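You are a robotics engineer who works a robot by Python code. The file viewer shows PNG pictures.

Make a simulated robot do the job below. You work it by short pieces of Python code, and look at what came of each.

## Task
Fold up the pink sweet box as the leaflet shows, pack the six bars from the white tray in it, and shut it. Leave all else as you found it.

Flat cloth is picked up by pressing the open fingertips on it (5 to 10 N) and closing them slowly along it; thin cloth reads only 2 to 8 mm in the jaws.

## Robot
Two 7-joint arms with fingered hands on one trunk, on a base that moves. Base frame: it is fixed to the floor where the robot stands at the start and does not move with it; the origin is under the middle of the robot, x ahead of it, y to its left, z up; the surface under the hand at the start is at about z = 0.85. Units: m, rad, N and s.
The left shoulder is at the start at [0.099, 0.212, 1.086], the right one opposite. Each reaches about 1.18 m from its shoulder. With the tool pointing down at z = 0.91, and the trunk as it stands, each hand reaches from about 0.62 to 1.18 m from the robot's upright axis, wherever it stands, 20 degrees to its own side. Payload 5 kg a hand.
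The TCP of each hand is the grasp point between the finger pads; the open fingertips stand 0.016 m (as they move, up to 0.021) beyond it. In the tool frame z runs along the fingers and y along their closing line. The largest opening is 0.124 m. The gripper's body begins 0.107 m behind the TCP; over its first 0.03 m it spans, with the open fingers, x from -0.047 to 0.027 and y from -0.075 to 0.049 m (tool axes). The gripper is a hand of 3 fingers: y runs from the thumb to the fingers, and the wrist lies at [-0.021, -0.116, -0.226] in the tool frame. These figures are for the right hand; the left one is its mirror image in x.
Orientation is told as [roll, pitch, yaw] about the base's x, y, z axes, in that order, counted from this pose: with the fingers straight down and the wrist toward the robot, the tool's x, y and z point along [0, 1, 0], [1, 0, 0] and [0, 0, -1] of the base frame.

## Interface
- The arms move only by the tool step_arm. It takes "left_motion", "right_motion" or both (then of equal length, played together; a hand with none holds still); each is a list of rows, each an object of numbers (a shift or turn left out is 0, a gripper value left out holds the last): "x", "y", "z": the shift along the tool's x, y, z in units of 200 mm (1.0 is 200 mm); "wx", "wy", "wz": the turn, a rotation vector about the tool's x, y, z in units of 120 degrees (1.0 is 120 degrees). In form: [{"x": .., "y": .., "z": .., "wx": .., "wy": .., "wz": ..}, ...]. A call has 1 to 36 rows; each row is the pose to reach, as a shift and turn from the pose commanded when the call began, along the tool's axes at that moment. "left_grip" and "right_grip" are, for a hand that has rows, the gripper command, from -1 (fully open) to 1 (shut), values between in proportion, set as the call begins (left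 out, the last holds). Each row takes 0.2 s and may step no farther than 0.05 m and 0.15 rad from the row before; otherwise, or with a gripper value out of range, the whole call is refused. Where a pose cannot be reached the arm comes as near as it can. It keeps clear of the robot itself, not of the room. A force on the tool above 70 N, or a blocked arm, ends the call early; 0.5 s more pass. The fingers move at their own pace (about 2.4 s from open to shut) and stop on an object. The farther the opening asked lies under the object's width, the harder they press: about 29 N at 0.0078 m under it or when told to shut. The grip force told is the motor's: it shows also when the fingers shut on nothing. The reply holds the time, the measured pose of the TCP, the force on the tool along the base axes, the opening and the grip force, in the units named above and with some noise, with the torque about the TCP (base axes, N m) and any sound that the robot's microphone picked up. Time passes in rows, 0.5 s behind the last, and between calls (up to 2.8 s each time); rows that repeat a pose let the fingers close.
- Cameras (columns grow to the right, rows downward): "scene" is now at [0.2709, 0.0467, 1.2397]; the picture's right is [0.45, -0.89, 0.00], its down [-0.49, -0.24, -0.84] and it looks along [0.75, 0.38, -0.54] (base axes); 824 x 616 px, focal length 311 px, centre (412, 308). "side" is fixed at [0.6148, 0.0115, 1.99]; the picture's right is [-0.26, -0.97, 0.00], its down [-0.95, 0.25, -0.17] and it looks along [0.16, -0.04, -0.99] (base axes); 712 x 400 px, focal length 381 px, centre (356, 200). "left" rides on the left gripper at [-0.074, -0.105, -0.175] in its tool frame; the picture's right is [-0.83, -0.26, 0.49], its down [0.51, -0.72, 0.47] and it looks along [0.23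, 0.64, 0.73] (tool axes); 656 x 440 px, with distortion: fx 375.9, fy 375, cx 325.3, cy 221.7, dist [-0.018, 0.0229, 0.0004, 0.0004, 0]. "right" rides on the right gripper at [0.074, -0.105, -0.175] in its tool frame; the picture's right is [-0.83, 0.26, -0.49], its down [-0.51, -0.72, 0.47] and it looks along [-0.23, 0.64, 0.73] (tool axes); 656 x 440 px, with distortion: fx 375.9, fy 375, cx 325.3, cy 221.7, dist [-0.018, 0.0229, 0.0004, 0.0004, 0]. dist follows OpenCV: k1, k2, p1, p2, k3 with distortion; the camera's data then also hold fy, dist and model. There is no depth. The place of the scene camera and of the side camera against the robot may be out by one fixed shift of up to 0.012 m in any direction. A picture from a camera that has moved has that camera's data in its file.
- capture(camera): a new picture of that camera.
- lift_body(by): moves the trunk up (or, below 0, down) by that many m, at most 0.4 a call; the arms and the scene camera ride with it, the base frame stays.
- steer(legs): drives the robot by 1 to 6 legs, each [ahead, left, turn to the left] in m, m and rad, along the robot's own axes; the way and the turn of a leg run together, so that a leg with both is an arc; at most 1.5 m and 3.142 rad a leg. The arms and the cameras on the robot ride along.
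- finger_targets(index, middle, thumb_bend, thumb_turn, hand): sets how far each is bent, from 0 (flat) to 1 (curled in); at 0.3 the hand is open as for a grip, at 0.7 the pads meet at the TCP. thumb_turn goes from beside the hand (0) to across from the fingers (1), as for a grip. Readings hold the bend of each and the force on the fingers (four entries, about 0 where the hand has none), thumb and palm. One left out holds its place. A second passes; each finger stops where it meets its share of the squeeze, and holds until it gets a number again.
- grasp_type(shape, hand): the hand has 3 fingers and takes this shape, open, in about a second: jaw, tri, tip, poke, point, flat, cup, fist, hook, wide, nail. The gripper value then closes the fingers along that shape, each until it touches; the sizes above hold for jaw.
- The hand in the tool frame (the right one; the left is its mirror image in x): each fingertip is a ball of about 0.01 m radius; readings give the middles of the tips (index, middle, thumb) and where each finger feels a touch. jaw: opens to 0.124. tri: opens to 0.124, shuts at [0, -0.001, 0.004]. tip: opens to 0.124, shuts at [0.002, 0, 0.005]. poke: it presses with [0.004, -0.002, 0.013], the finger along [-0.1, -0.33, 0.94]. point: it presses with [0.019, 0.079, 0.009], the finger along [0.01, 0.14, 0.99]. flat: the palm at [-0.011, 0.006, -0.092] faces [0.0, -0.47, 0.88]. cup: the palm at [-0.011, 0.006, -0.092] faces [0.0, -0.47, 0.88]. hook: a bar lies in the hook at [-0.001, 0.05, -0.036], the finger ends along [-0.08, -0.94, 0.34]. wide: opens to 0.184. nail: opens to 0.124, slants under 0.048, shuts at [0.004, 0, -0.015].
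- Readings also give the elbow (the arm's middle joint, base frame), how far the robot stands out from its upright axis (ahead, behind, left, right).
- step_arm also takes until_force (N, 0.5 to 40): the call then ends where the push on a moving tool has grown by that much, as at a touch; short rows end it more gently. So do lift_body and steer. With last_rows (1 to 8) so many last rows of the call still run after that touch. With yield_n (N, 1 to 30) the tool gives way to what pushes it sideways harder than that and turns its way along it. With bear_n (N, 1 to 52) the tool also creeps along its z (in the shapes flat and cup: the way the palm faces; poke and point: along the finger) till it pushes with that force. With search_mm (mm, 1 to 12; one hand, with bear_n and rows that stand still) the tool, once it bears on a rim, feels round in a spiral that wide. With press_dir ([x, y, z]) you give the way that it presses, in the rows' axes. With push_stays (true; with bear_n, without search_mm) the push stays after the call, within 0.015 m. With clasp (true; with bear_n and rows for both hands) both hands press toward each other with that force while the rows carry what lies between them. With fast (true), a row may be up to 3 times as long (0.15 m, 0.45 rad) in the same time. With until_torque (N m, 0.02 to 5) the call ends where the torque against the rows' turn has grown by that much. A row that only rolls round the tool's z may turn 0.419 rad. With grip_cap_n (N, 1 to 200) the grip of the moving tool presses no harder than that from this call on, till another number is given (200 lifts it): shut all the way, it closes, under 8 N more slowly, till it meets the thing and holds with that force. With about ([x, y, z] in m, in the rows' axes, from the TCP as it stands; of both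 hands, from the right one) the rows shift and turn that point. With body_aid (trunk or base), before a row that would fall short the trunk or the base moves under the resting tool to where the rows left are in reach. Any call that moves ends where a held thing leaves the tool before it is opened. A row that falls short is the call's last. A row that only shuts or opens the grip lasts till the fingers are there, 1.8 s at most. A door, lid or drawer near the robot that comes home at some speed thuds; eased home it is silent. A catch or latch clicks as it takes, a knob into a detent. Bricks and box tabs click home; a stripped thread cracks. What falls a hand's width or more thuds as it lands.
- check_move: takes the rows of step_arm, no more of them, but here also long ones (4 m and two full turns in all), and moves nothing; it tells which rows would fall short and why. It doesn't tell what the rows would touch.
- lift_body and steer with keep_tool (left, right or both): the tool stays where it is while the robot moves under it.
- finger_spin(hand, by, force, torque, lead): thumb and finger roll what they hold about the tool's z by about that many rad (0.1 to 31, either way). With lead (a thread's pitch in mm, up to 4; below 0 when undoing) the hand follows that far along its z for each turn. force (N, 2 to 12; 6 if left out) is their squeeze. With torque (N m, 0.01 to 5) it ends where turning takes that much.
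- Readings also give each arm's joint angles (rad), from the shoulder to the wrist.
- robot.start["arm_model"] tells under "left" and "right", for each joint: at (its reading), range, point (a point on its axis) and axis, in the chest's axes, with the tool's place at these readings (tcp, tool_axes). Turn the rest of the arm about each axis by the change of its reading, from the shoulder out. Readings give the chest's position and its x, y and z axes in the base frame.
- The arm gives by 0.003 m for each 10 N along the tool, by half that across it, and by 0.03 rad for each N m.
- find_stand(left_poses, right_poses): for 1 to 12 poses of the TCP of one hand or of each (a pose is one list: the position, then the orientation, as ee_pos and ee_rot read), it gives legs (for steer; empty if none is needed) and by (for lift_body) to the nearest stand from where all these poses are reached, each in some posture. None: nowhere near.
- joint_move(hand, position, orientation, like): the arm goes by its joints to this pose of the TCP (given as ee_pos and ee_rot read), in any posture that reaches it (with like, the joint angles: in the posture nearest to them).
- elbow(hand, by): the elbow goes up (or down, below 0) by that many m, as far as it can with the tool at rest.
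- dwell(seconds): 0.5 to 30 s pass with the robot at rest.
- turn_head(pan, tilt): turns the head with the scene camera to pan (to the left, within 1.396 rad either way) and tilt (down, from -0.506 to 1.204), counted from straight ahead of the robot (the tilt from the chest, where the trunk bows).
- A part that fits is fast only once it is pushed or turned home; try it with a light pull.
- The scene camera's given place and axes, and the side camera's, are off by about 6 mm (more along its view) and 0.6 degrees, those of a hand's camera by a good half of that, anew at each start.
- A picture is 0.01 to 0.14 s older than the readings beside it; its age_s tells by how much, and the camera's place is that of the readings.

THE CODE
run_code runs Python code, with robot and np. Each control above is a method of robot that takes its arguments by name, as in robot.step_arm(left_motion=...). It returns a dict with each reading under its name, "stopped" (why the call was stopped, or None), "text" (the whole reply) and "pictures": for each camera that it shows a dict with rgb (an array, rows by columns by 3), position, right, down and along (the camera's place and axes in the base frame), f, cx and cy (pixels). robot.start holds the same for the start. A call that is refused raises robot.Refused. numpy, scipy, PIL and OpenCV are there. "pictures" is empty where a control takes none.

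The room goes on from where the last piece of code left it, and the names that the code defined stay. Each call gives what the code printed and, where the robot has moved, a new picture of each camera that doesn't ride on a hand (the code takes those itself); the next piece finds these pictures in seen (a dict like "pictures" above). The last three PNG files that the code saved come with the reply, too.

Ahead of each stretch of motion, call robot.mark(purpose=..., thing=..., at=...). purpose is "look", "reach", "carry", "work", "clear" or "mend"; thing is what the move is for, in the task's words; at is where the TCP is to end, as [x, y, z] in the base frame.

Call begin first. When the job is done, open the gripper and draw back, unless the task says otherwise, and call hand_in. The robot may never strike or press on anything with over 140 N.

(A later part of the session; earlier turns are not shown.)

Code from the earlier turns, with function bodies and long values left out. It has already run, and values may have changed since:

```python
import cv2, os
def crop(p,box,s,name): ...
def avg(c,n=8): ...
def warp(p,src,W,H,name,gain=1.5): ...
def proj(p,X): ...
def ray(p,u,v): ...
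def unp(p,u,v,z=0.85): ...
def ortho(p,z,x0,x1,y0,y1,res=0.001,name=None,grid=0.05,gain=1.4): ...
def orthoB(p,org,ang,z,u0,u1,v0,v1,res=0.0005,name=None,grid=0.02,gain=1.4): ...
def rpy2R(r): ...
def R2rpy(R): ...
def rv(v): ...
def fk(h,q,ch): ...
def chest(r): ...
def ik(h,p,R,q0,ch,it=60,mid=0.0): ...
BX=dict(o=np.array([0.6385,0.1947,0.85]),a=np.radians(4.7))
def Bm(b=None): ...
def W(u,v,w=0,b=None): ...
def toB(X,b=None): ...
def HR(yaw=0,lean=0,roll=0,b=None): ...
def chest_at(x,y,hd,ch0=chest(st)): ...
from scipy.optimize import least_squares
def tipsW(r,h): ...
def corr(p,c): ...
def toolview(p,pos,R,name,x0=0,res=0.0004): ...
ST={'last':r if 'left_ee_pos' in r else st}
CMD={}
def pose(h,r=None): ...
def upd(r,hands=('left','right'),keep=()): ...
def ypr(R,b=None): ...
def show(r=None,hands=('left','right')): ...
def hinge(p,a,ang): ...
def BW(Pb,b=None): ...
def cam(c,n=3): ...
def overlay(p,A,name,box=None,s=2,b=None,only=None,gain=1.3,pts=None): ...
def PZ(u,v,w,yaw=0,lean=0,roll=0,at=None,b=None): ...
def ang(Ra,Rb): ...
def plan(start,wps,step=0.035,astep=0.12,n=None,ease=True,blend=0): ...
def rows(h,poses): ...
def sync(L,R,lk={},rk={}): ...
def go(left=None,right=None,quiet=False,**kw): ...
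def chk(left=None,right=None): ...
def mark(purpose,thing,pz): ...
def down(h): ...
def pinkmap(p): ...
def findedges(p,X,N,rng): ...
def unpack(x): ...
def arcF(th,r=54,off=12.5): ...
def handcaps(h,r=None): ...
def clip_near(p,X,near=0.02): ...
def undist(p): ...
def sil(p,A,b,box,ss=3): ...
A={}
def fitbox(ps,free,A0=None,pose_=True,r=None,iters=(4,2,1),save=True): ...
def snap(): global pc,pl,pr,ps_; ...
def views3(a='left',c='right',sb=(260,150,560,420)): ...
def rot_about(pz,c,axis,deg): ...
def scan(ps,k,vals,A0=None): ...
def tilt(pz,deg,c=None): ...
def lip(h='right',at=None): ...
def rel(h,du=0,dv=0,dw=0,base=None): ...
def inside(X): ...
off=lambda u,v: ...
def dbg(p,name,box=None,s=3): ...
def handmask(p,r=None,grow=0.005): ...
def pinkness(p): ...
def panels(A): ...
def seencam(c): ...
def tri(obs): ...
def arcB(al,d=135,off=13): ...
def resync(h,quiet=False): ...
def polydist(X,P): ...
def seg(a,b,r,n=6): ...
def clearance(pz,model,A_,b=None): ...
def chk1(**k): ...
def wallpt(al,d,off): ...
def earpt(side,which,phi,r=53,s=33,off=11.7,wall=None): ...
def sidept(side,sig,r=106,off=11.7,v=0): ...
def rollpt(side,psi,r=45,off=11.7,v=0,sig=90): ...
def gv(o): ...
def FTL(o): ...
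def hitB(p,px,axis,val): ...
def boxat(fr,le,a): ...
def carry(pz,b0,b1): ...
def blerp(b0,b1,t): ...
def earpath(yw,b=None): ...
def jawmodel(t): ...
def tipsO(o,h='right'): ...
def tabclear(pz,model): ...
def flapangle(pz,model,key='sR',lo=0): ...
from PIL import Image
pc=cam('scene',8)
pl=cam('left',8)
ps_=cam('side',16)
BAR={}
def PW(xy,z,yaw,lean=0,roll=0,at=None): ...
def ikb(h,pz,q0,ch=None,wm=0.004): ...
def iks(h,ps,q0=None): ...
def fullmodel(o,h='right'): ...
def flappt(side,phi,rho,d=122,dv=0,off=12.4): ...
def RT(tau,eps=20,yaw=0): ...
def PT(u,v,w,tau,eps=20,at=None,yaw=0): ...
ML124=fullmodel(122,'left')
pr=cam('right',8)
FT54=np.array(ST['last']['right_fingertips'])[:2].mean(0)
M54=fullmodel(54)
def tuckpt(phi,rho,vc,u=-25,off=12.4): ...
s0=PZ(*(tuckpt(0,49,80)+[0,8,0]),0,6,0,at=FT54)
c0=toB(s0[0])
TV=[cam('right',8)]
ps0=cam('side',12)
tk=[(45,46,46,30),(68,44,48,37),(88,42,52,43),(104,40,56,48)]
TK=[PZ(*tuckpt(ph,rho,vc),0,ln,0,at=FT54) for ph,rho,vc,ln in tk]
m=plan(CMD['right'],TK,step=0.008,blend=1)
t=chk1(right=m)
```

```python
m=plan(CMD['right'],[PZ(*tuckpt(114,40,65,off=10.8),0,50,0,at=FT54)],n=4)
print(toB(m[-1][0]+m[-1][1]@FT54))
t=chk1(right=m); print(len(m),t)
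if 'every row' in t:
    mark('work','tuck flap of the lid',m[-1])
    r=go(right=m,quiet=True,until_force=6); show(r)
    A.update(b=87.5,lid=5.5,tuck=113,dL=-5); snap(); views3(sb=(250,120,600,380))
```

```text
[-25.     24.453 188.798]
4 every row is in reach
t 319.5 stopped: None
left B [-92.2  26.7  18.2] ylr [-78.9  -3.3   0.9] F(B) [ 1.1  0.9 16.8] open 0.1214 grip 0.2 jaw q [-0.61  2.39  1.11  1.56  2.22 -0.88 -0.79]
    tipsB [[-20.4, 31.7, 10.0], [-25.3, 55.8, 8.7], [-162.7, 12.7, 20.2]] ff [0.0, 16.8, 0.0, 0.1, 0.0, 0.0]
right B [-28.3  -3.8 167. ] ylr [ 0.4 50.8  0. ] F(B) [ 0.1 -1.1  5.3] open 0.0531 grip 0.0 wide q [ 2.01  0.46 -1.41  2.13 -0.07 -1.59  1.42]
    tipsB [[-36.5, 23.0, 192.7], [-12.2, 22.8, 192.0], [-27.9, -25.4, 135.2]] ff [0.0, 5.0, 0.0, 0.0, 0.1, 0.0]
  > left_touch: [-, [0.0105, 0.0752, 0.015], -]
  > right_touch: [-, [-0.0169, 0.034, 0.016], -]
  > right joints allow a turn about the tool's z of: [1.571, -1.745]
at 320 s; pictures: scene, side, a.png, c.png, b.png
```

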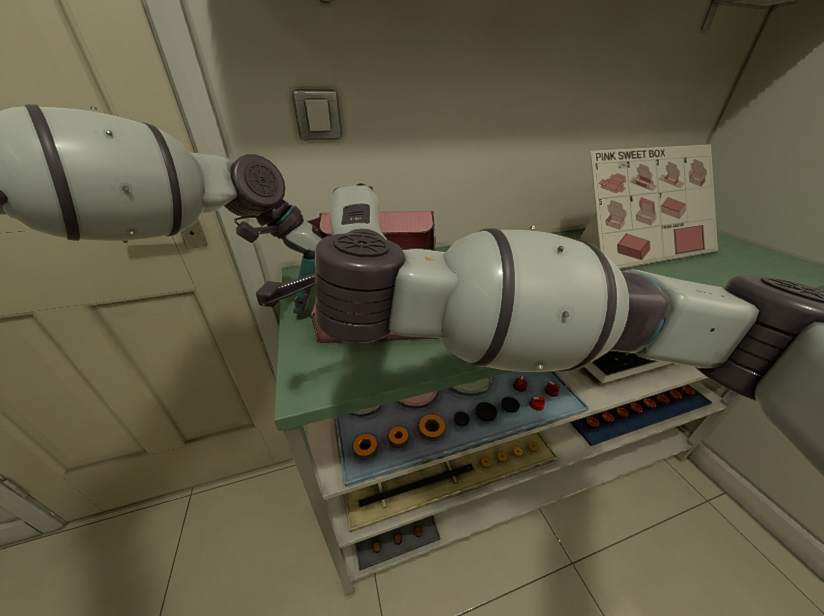

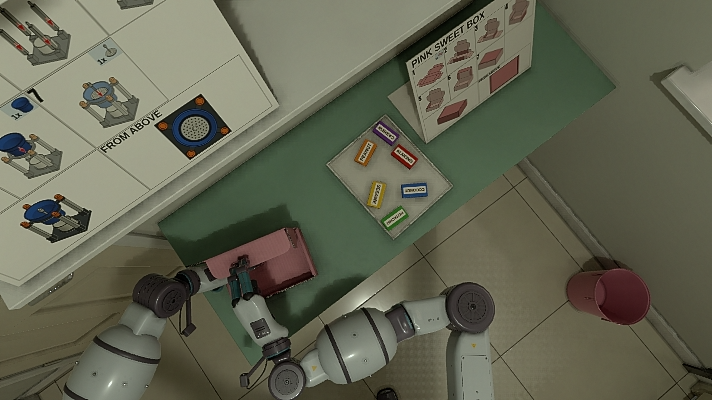

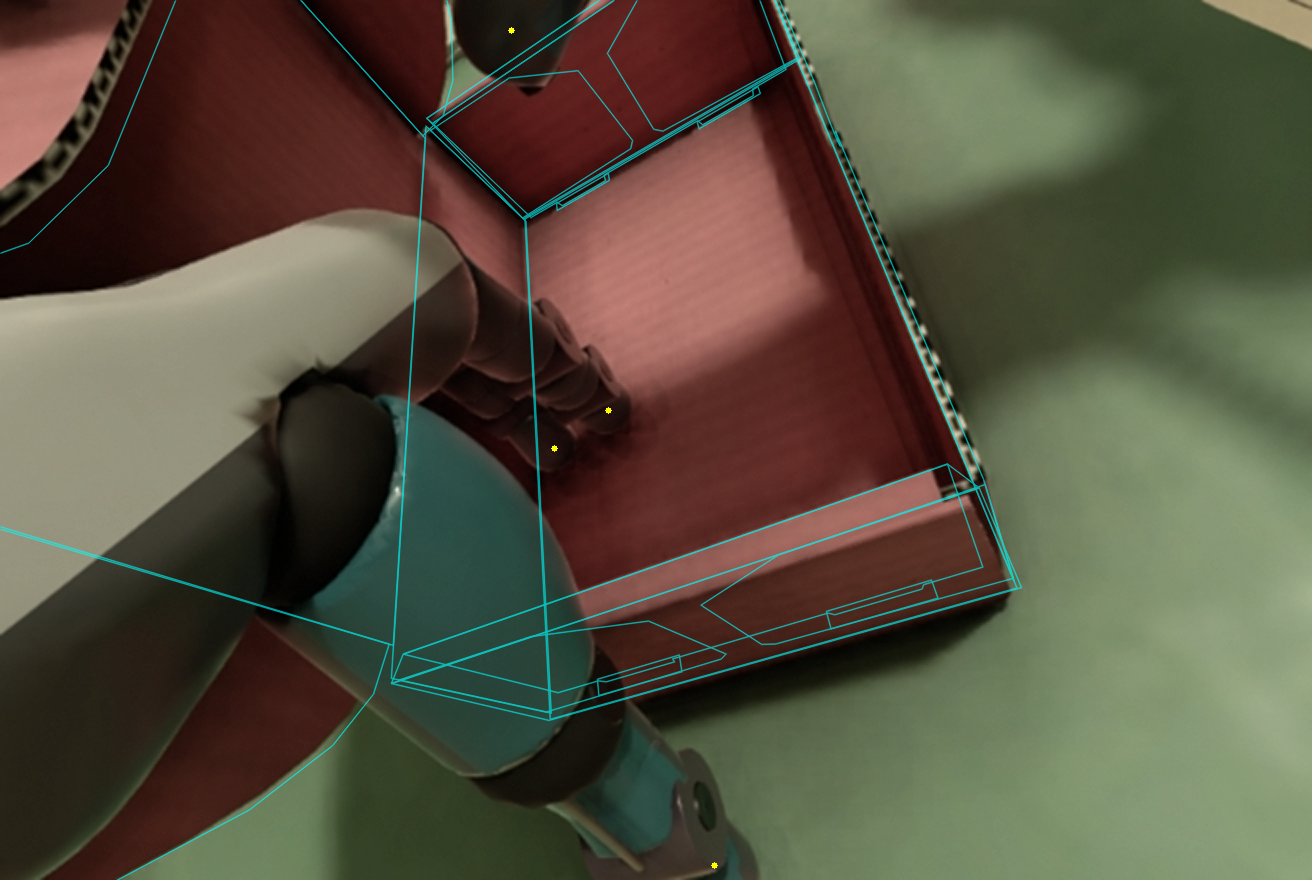

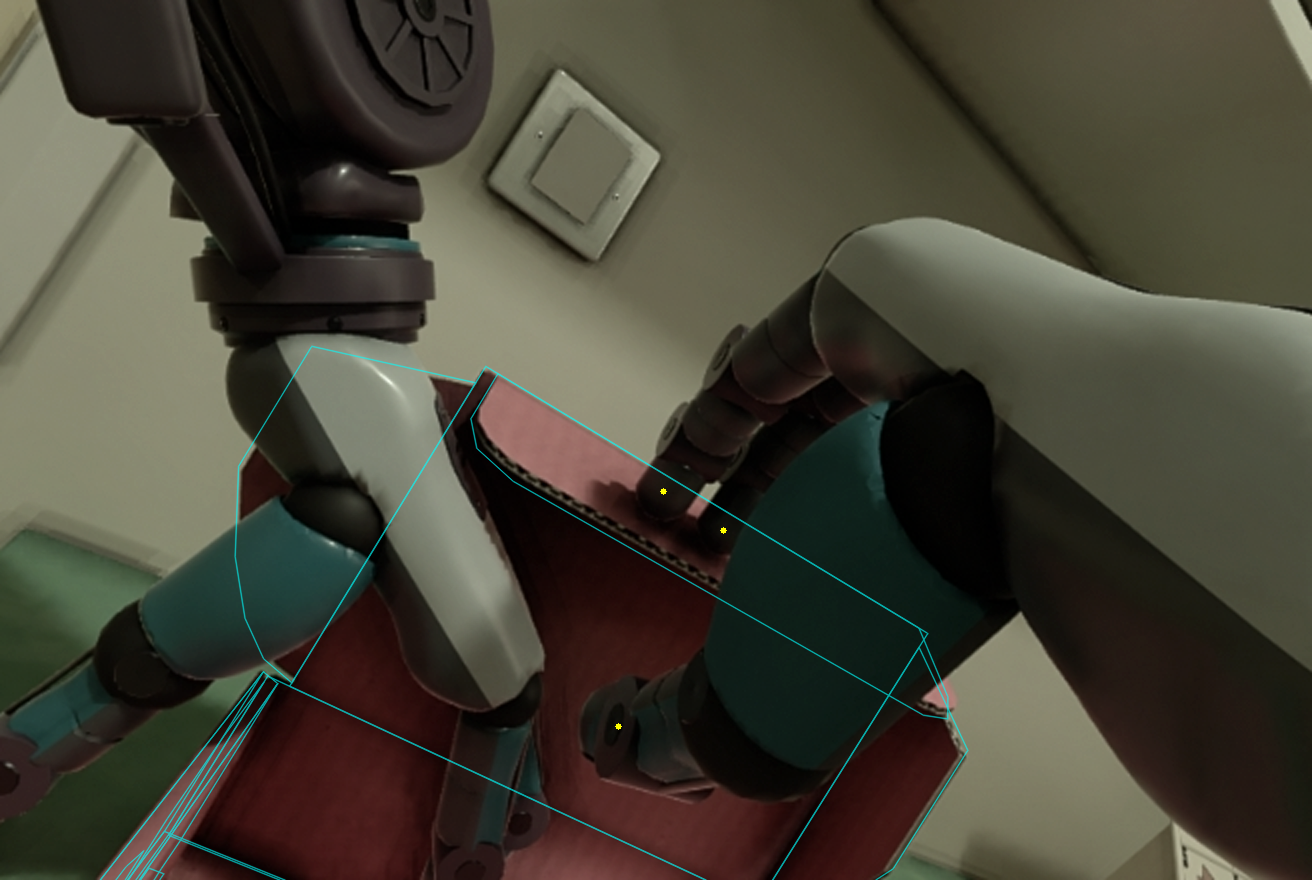

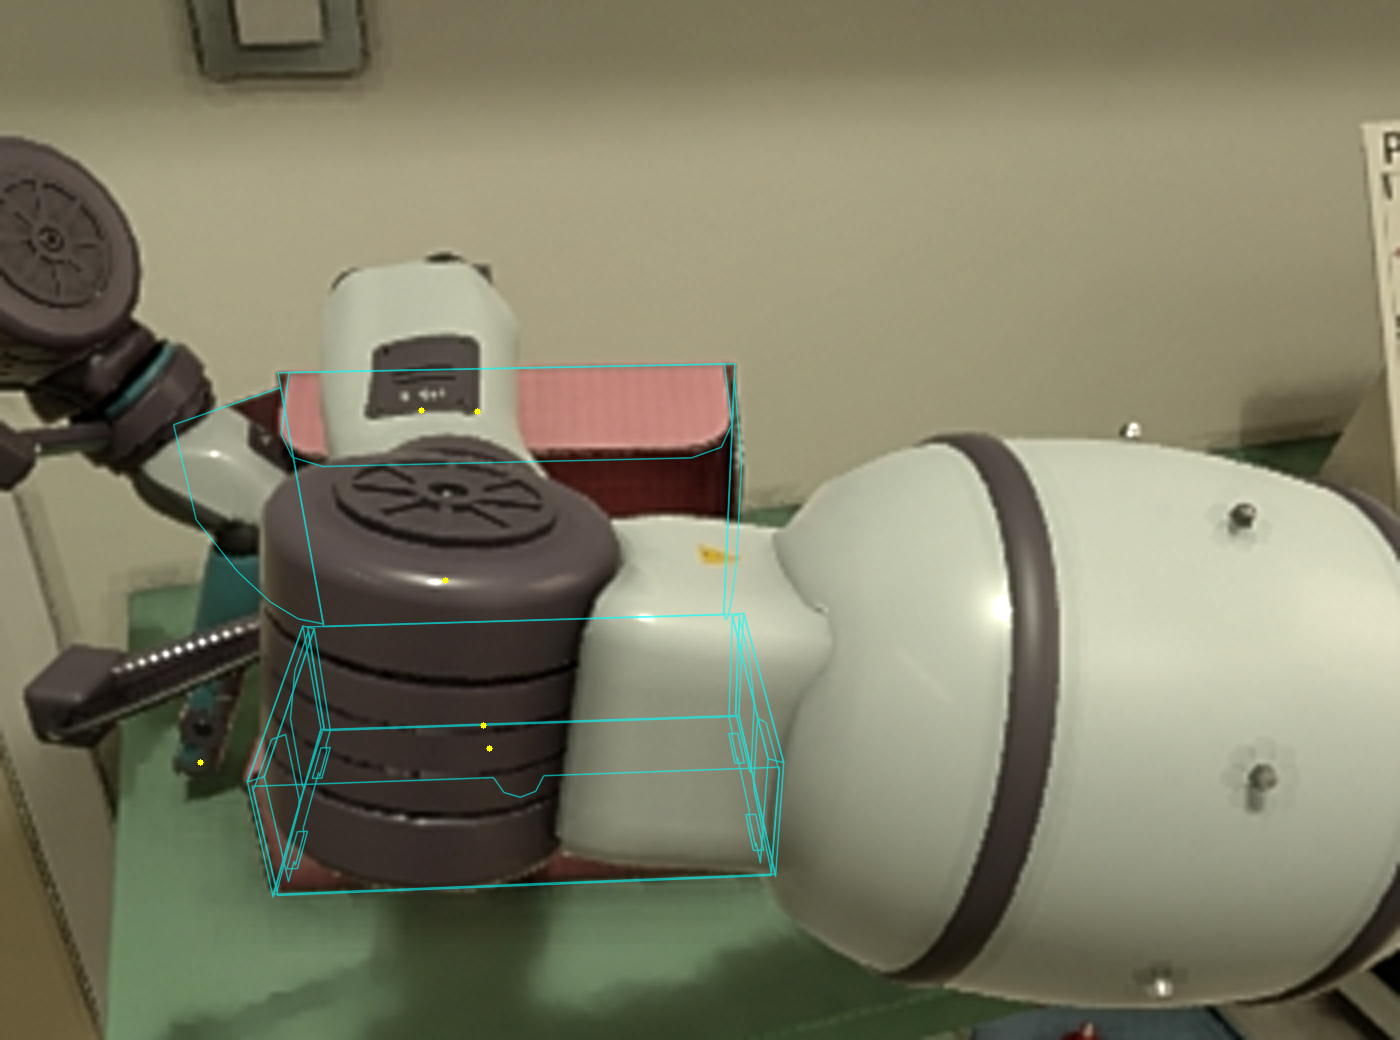

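```python
resync('right'); resync('left')
Aw=dict(A,b=86.5,lid=4,tuck=57,dL=-3)
b=BAR['coconut']; preC=PW(b['c'],0.945,b['yaw'],4)
wR=[PZ(-25,16,218,0,42,0,at=FT54),PZ(-15,2,246,0,32,0,at=FT54),PZ(90,-25,215,-4,22,0,at=FT54),PZ(260,-10,150,-12,10,0),preC]
mR=plan(CMD['right'],wR,step=0.04,blend=2)
print([(i,min(clearance(pz,M54,Aw).items(),key=lambda x:x[1][0])) for i,pz in enumerate(mR)][:12])
print(len(mR),chk1(right=mR))
THL=tipsO(42,'left')[2]; M42L=fullmodel(42,'left')
def roomL(pz):
    out=[]
    for k,pts in M42L.items():
        for p_,r_ in pts:
            X=pz[0]+pz[1]@p_; fr,le=inside(X); w_=(X[2]-BX['o'][2])*1000
            dh=np.linalg.norm([max(450-fr,0),max(le+155,0,-316-le),max(w_-185,0,150-w_)])
            out.append((min(497-fr,dh)-r_,k))
    return min(out)
cL=toB(pose('left')[0])
for yw0,ro in ((-25,-60),(-15,-55),(-10,-50),(-20,-45),(-10,-60)):
    sw=[(0,47,10,yw0),(20,47,-7,yw0),(45,44,-7,yw0),(70,42,-4,yw0*0.85),(95,40,0,yw0*0.7),(120,40,3,-12),(142,40,4,-12)]
    SL=[PZ(*flappt('L',ph,rho,dv=dv),yw,0,ro,at=THL) for ph,rho,dv,yw in sw]
    wL=[PZ(cL[0]-2,cL[1]-16,42,-79,-2),PZ(cL[0]-14,cL[1]-42,94,-76,2),PZ(-195,-12,110,-66,4,-12),PZ(-236,50,122,-48,2,-33),PZ(-216,124,124,yw0-5,0,ro+5),PZ(-168,130,124,yw0,0,ro),SL[0]]
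    t=chk1(left=wL+SL[1:]); print(yw0,ro,t,min(roomL(p_) for p_ in wL))
```

```text
right cmd [-28.4  -2.2 164.6] [-0.1 49.6  0.3] meas [-28.3  -3.8 167. ] [ 0.4 50.8  0. ] res 0.0007
left cmd [-94.4  27.    8.5] [-79.   -5.6   0.1] meas [-92.2  26.7  18.2] [-78.9  -3.3   0.9] res 0.0008
[(0, ('idx', (-1.1, 'tuck'))), (1, ('idx', (0.0, 'tuck'))), (2, ('idx', (3.3, 'tuck'))), (3, ('idx', (12.8, 'tuck'))), (4, ('idx', (20.8, 'tuck'))), (5, ('idx', (25.7, 'tuck'))), (6, ('idx', (26.2, 'tuck'))), (7, ('idx', (36.5, 'dR'))), (8, ('idx', (63.1, 'dR'))), (9, ('idx', (98.3, 'dR'))), (10, ('palm', (130.7, 'tuck'))), (11, ('palm', (161.7, 'tuck')))]
18 every row is in reach
-25 -60 every row is in reach (np.float64(1.8534938177917297), 'wrist')
-15 -55 every row is in reach (np.float64(40.12271312753256), 'palm')
-10 -50 every row is in reach (np.float64(47.34406795301021), 'palm')
-20 -45 every row is in reach (np.float64(42.39239563675994), 'palm')
-10 -60 every row is in reach (np.float64(42.93138318678791), 'palm')
at 320 s; pictures: scene, side
```

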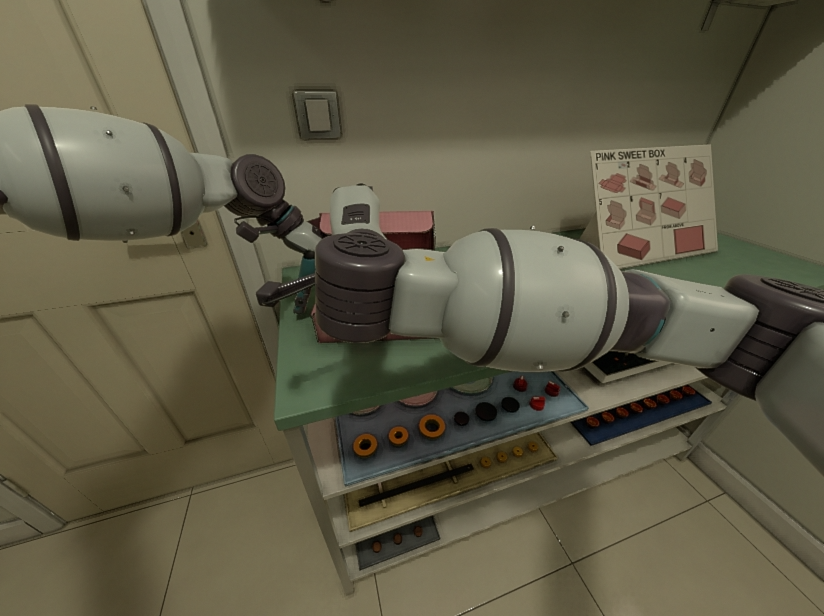

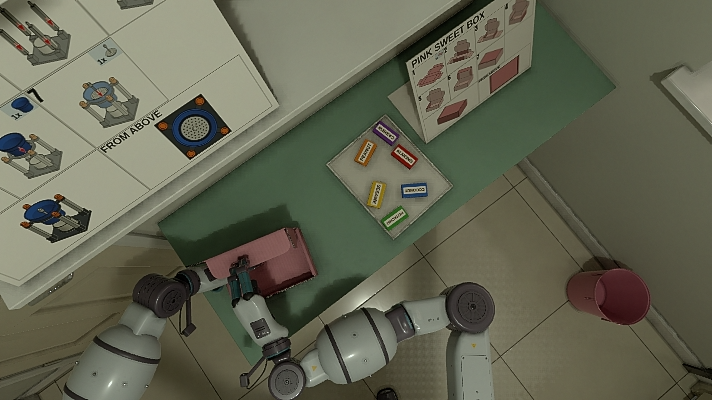

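```python
wL=[PZ(cL[0]-2,cL[1]-14,42,-79,-2),PZ(cL[0]-12,cL[1]-44,96,-76,2),PZ(-225,-22,116,-64,4,-12)]
mL=plan(CMD['left'],wL,n=12,blend=1)
print([(i,min(clearance(pz,ML124,Aw).items(),key=lambda x:x[1][0])) for i,pz in enumerate(mL)])
mL=[CMD['left']]*6+mL
t=chk1(left=mL,right=mR); print(t)
if 'every row' in t and 'short' not in t:
    mark('reach','coconut bar',mR[-1])
    r=go(left=mL,right=mR)
    A.update(Aw); snap(); fitbox([pl,pc,ps_],['lid','tuck','dL','dR']); views3(sb=(250,150,660,380))
```

```text
[(0, ('idx', (-4.5, 'base'))), (1, ('palm', (9.6, 'lid'))), (2, ('palm', (18.6, 'lid'))), (3, ('palm', (16.6, 'tuck'))), (4, ('palm', (13.6, 'tuck'))), (5, ('palm', (12.2, 'tuck'))), (6, ('palm', (12.9, 'tuck'))), (7, ('palm', (26.2, 'tuck'))), (8, ('mid', (31.6, 'sL'))), (9, ('mid', (31.2, 'dL'))), (10, ('mid', (30.1, 'dL'))), (11, ('mid', (31.4, 'dL')))]
every row is in reach
t 324.4 stopped: None
left B [-224.8  -21.3  117.5] ylr [-64.    3.7 -11.9] F(B) [0.5 0.7 0.1] open 0.1212 grip 0.0 jaw q [-0.48  2.1   1.12  1.61  2.39 -1.04 -0.67]
    tipsB [[-156.2, 1.4, 120.1], [-166.8, 21.7, 114.7], [-288.9, -53.4, 110.8]] ff [0.1, 0.0, 0.0, 0.0, 0.1, 0.0]
right B [469.5  56.5  92.4] ylr [-18.1   4.6   0.2] F(B) [ 0.2 -0.8 -1. ] open 0.0531 grip 0.1 wide q [ 1.91  1.02 -1.01  1.68  0.91 -1.4   0.82]
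    tipsB [[473.4, 93.5, 90.0], [496.0, 87.2, 90.3], [457.9, 20.5, 86.0]] ff [0.0, 0.1, 0.0, 0.1, 0.0, 0.0]
  > left joints allow a turn about the tool's z of: [1.745, -3.316]
  > right joints allow a turn about the tool's z of: [2.618, -3.316]
shift [-1.4  1.5] turn 0.33 {'lid': 3.9, 'tuck': 55.2, 'dL': -6.7, 'dR': 93.4} info [2.45 2.84 1.73 4.66 2.12 0.58 0.86]
at 324 s; pictures: scene, side, a.png, c.png, b.png
```

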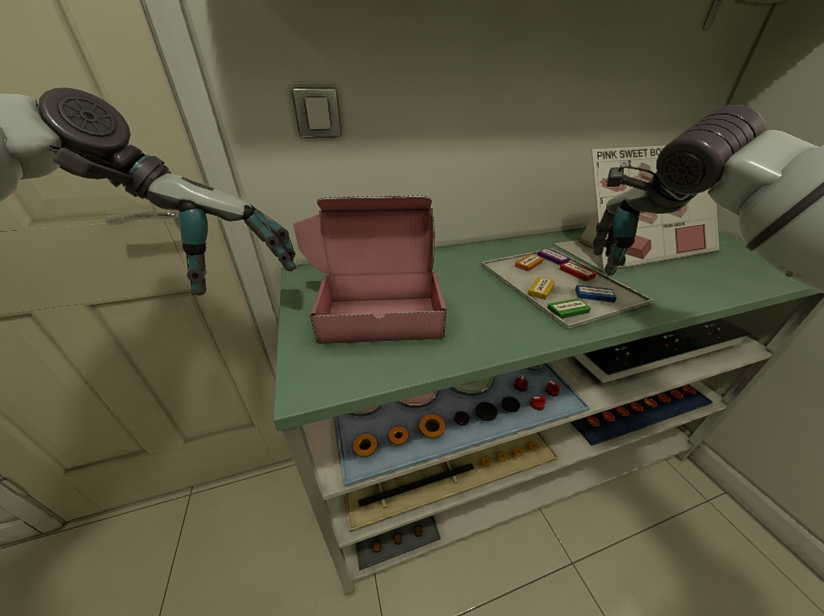

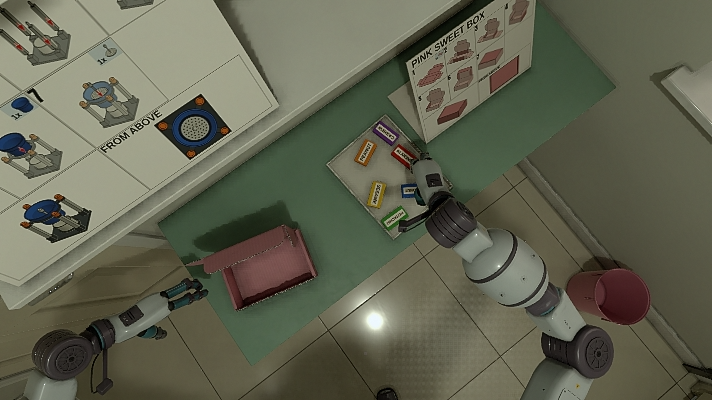

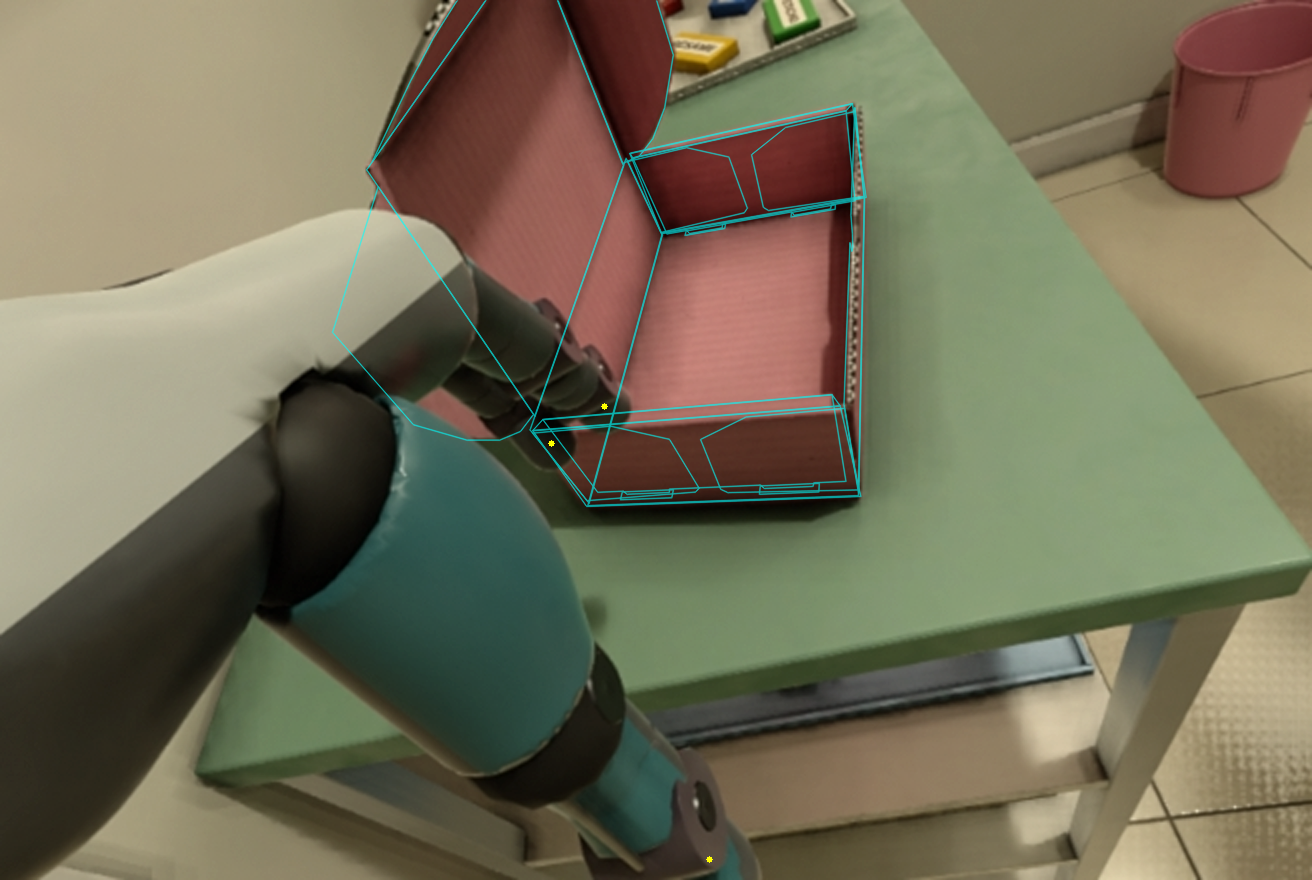

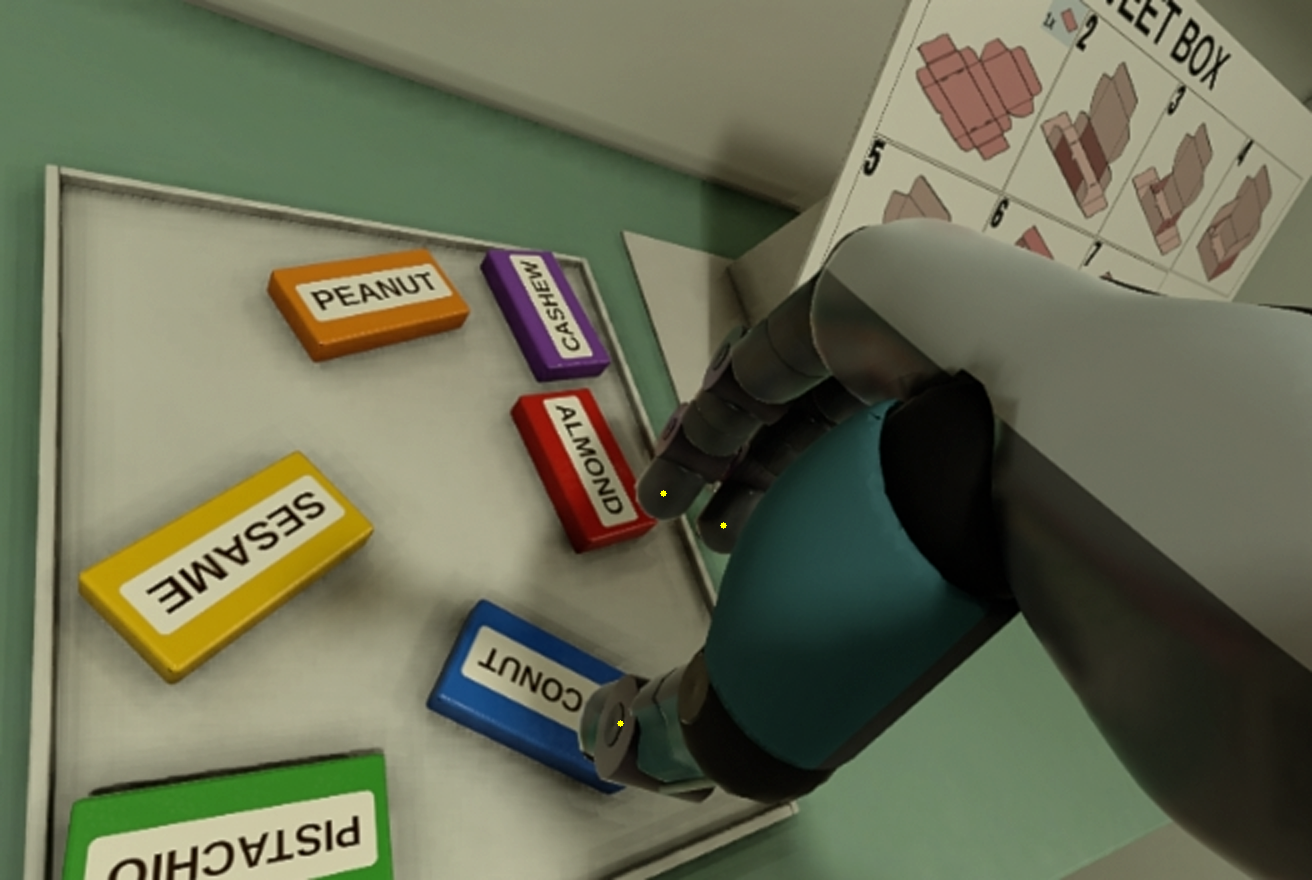

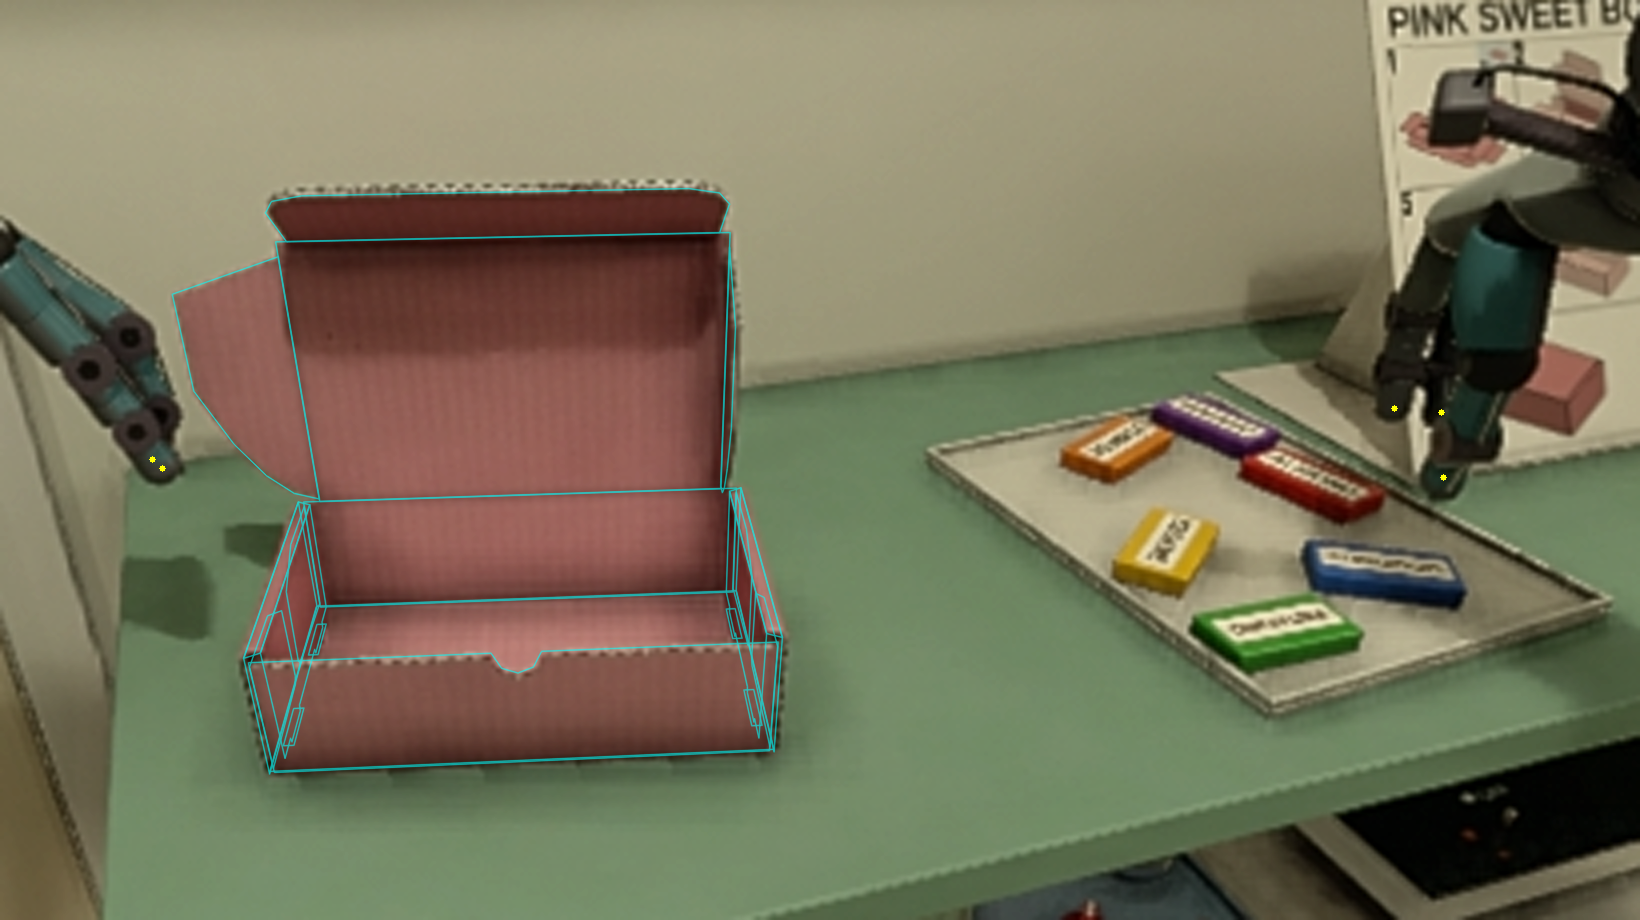

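```python
pr=cam('right',8); pc=cam('scene',12)
HUE={'peanut':(8,19),'sesame':(20,32),'pistachio':(42,66),'coconut':(98,118),'cashew':(125,155),'almond':(172,186)}
def barmask(p,k,up=4):
    im=cv2.resize(p['rgb'].astype(np.uint8),None,fx=up,fy=up,interpolation=cv2.INTER_CUBIC); h=cv2.cvtColor(im,cv2.COLOR_RGB2HSV).astype(int)
    lo,hi=HUE[k]; hh=(h[...,0]-lo)%180; m=(hh<=hi-lo)&(h[...,1]>(150 if k in('peanut','sesame','almond','pistachio') else 105))&(h[...,2]>22)
    c=proj(p,np.r_[BAR[k]['c'],0.865])*up; n,lab,st_,ce=cv2.connectedComponentsWithStats(m.astype(np.uint8))
    R_=0.05*p['f']/np.linalg.norm(np.r_[BAR[k]['c'],0.865]-p['position'])*up
    ok=[i for i in range(1,n) if np.linalg.norm(ce[i]-c)<R_ and st_[i,4]>0.01*R_**2]
    ys,xs=np.where(np.isin(lab,ok)); Q=np.c_[(xs+0.5)/up-0.5,(ys+0.5)/up-0.5].astype(np.float32)
    return cv2.convexHull(Q)[:,0]
DIRS=np.array([[np.cos(a),np.sin(a)] for a in np.arange(36)*np.pi/18])
def barpts(c,yaw,L,Wd,H,zt,rr=0.0):
    y=np.array([np.cos(np.radians(yaw)),np.sin(np.radians(yaw))]); x=np.array([-y[1],y[0]])
    return np.array([np.r_[c+i*x*(L/2-rr)+j*y*(Wd/2-rr),zt-rr-k*(H-2*rr)] for k in(0,1) for i,j in((1,1),(1,-1),(-1,-1),(-1,1))])
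obs=[(p,k,barmask(p,k),w) for p,ks,w in((pr,['peanut','cashew','sesame'],1),(TV[0],['peanut'],1),(pc,list(HUE),0.7),(ps0,list(HUE),0.7)) for k in ks]
keys=list(HUE); 
def rsd(x,ret=False):
    L,Wd,H,zt=x[:4]/1000; out=[]
    for p,k,hull,w in obs:
        i=4+3*keys.index(k); X=barpts(x[i:i+2]/1000,x[i+2],L,Wd,H,zt,0.0015); q=proj(p,X); rp=0.0015*p['f']/np.linalg.norm(X[0]-p['position'])
        j={'scene':22,'side':25}.get(p['name']); sh=x[j:j+2] if j else 0; bl=x[j+2] if j else 0
        out.append(w*(((q+sh)@DIRS.T).max(0)+rp+bl-(hull@DIRS.T).max(0)))
    return np.r_[np.concatenate(out),x[22:28]*3]
x0=np.r_[76,39,12,869,np.concatenate([np.r_[BAR[k]['c']*1000,BAR[k]['yaw']] for k in keys]),np.zeros(6)]
s=least_squares(rsd,x0,loss='soft_l1',f_scale=0.5); x=s.x; print('L W H ztop',x[:4].round(1),'cam',x[22:].round(2),'rms',np.sqrt(np.mean(s.fun**2)).round(2))
BF={}
for i,k in enumerate(keys):
    BF[k]=dict(c=x[4+3*i:6+3*i]/1000,yaw=x[6+3*i]); print(k,BF[k]['c'].round(4),round(BF[k]['yaw'],1),'d',((BF[k]['c']-BAR[k]['c'])*1000).round(1))
BL,BWd,BH,BZ=x[:4]/1000
def drawbars(p,name,bars,box=None,s=2,gain=1.3,extra=()):
    H_,W_=p['rgb'].shape[:2]; box=box or (0,0,W_,H_)
    im=cv2.resize(p['rgb'][box[1]:box[3],box[0]:box[2]],None,fx=s,fy=s,interpolation=cv2.INTER_CUBIC); im=np.clip(im*gain,0,255).astype(np.uint8); o=im.copy()
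    f=lambda X:(((proj(p,X)+0.5-np.array(box[:2]))*s-0.5)*16).astype(np.int32)
    for v in bars:
        q=f(barpts(v['c'],v['yaw'],BL,BWd,BH,v.get('z',BZ)))
        if np.abs(q).max()>1e5: continue
        cv2.polylines(o,[q[:4]],True,(0,255,255),1,cv2.LINE_AA,4)
        for i in range(4): cv2.polylines(o,[q[[i,i+4]]],False,(0,255,255),1,cv2.LINE_AA,4)
    for X in extra: cv2.polylines(o,[f(np.array([a+(b-a)*t for a,b in zip(X,np.roll(X,-1,0)) for t in np.linspace(0,1,12)]))],True,(255,0,255),1,cv2.LINE_AA,4)
    Image.fromarray(cv2.addWeighted(im,0.4,o,0.6,0)).save(name)
drawbars(pr,'a.png',BF.values(),box=(0,60,420,440),s=3.5); drawbars(pc,'b.png',BF.values(),box=(470,235,665,340),s=8)
ortho(pr,0.858,0.68,1.06,-0.34,0.06,res=0.0003,name='c.png',gain=1.4)
```

```text
L W H ztop [ 75.4  40.1  11.6 866.9] cam [ 0.02 -1.04 -0.96 -0.17  0.   -0.59] rms 0.6
peanut [ 0.93  -0.096] 47.7 d [ 1.6 -0.8]
sesame [ 0.796 -0.093] 59.8 d [-0.1  0.2]
pistachio [ 0.716 -0.127] 21.3 d [-0.8 -1.4]
coconut [ 0.781 -0.206] -10.4 d [ 0.1 -1. ]
cashew [ 0.973 -0.172] -55.5 d [ 2.4 -2.2]
almond [ 0.889 -0.205] -55.1 d [ 1.8 -1.6]
at 324 s; pictures: a.png, b.png, c.png
```

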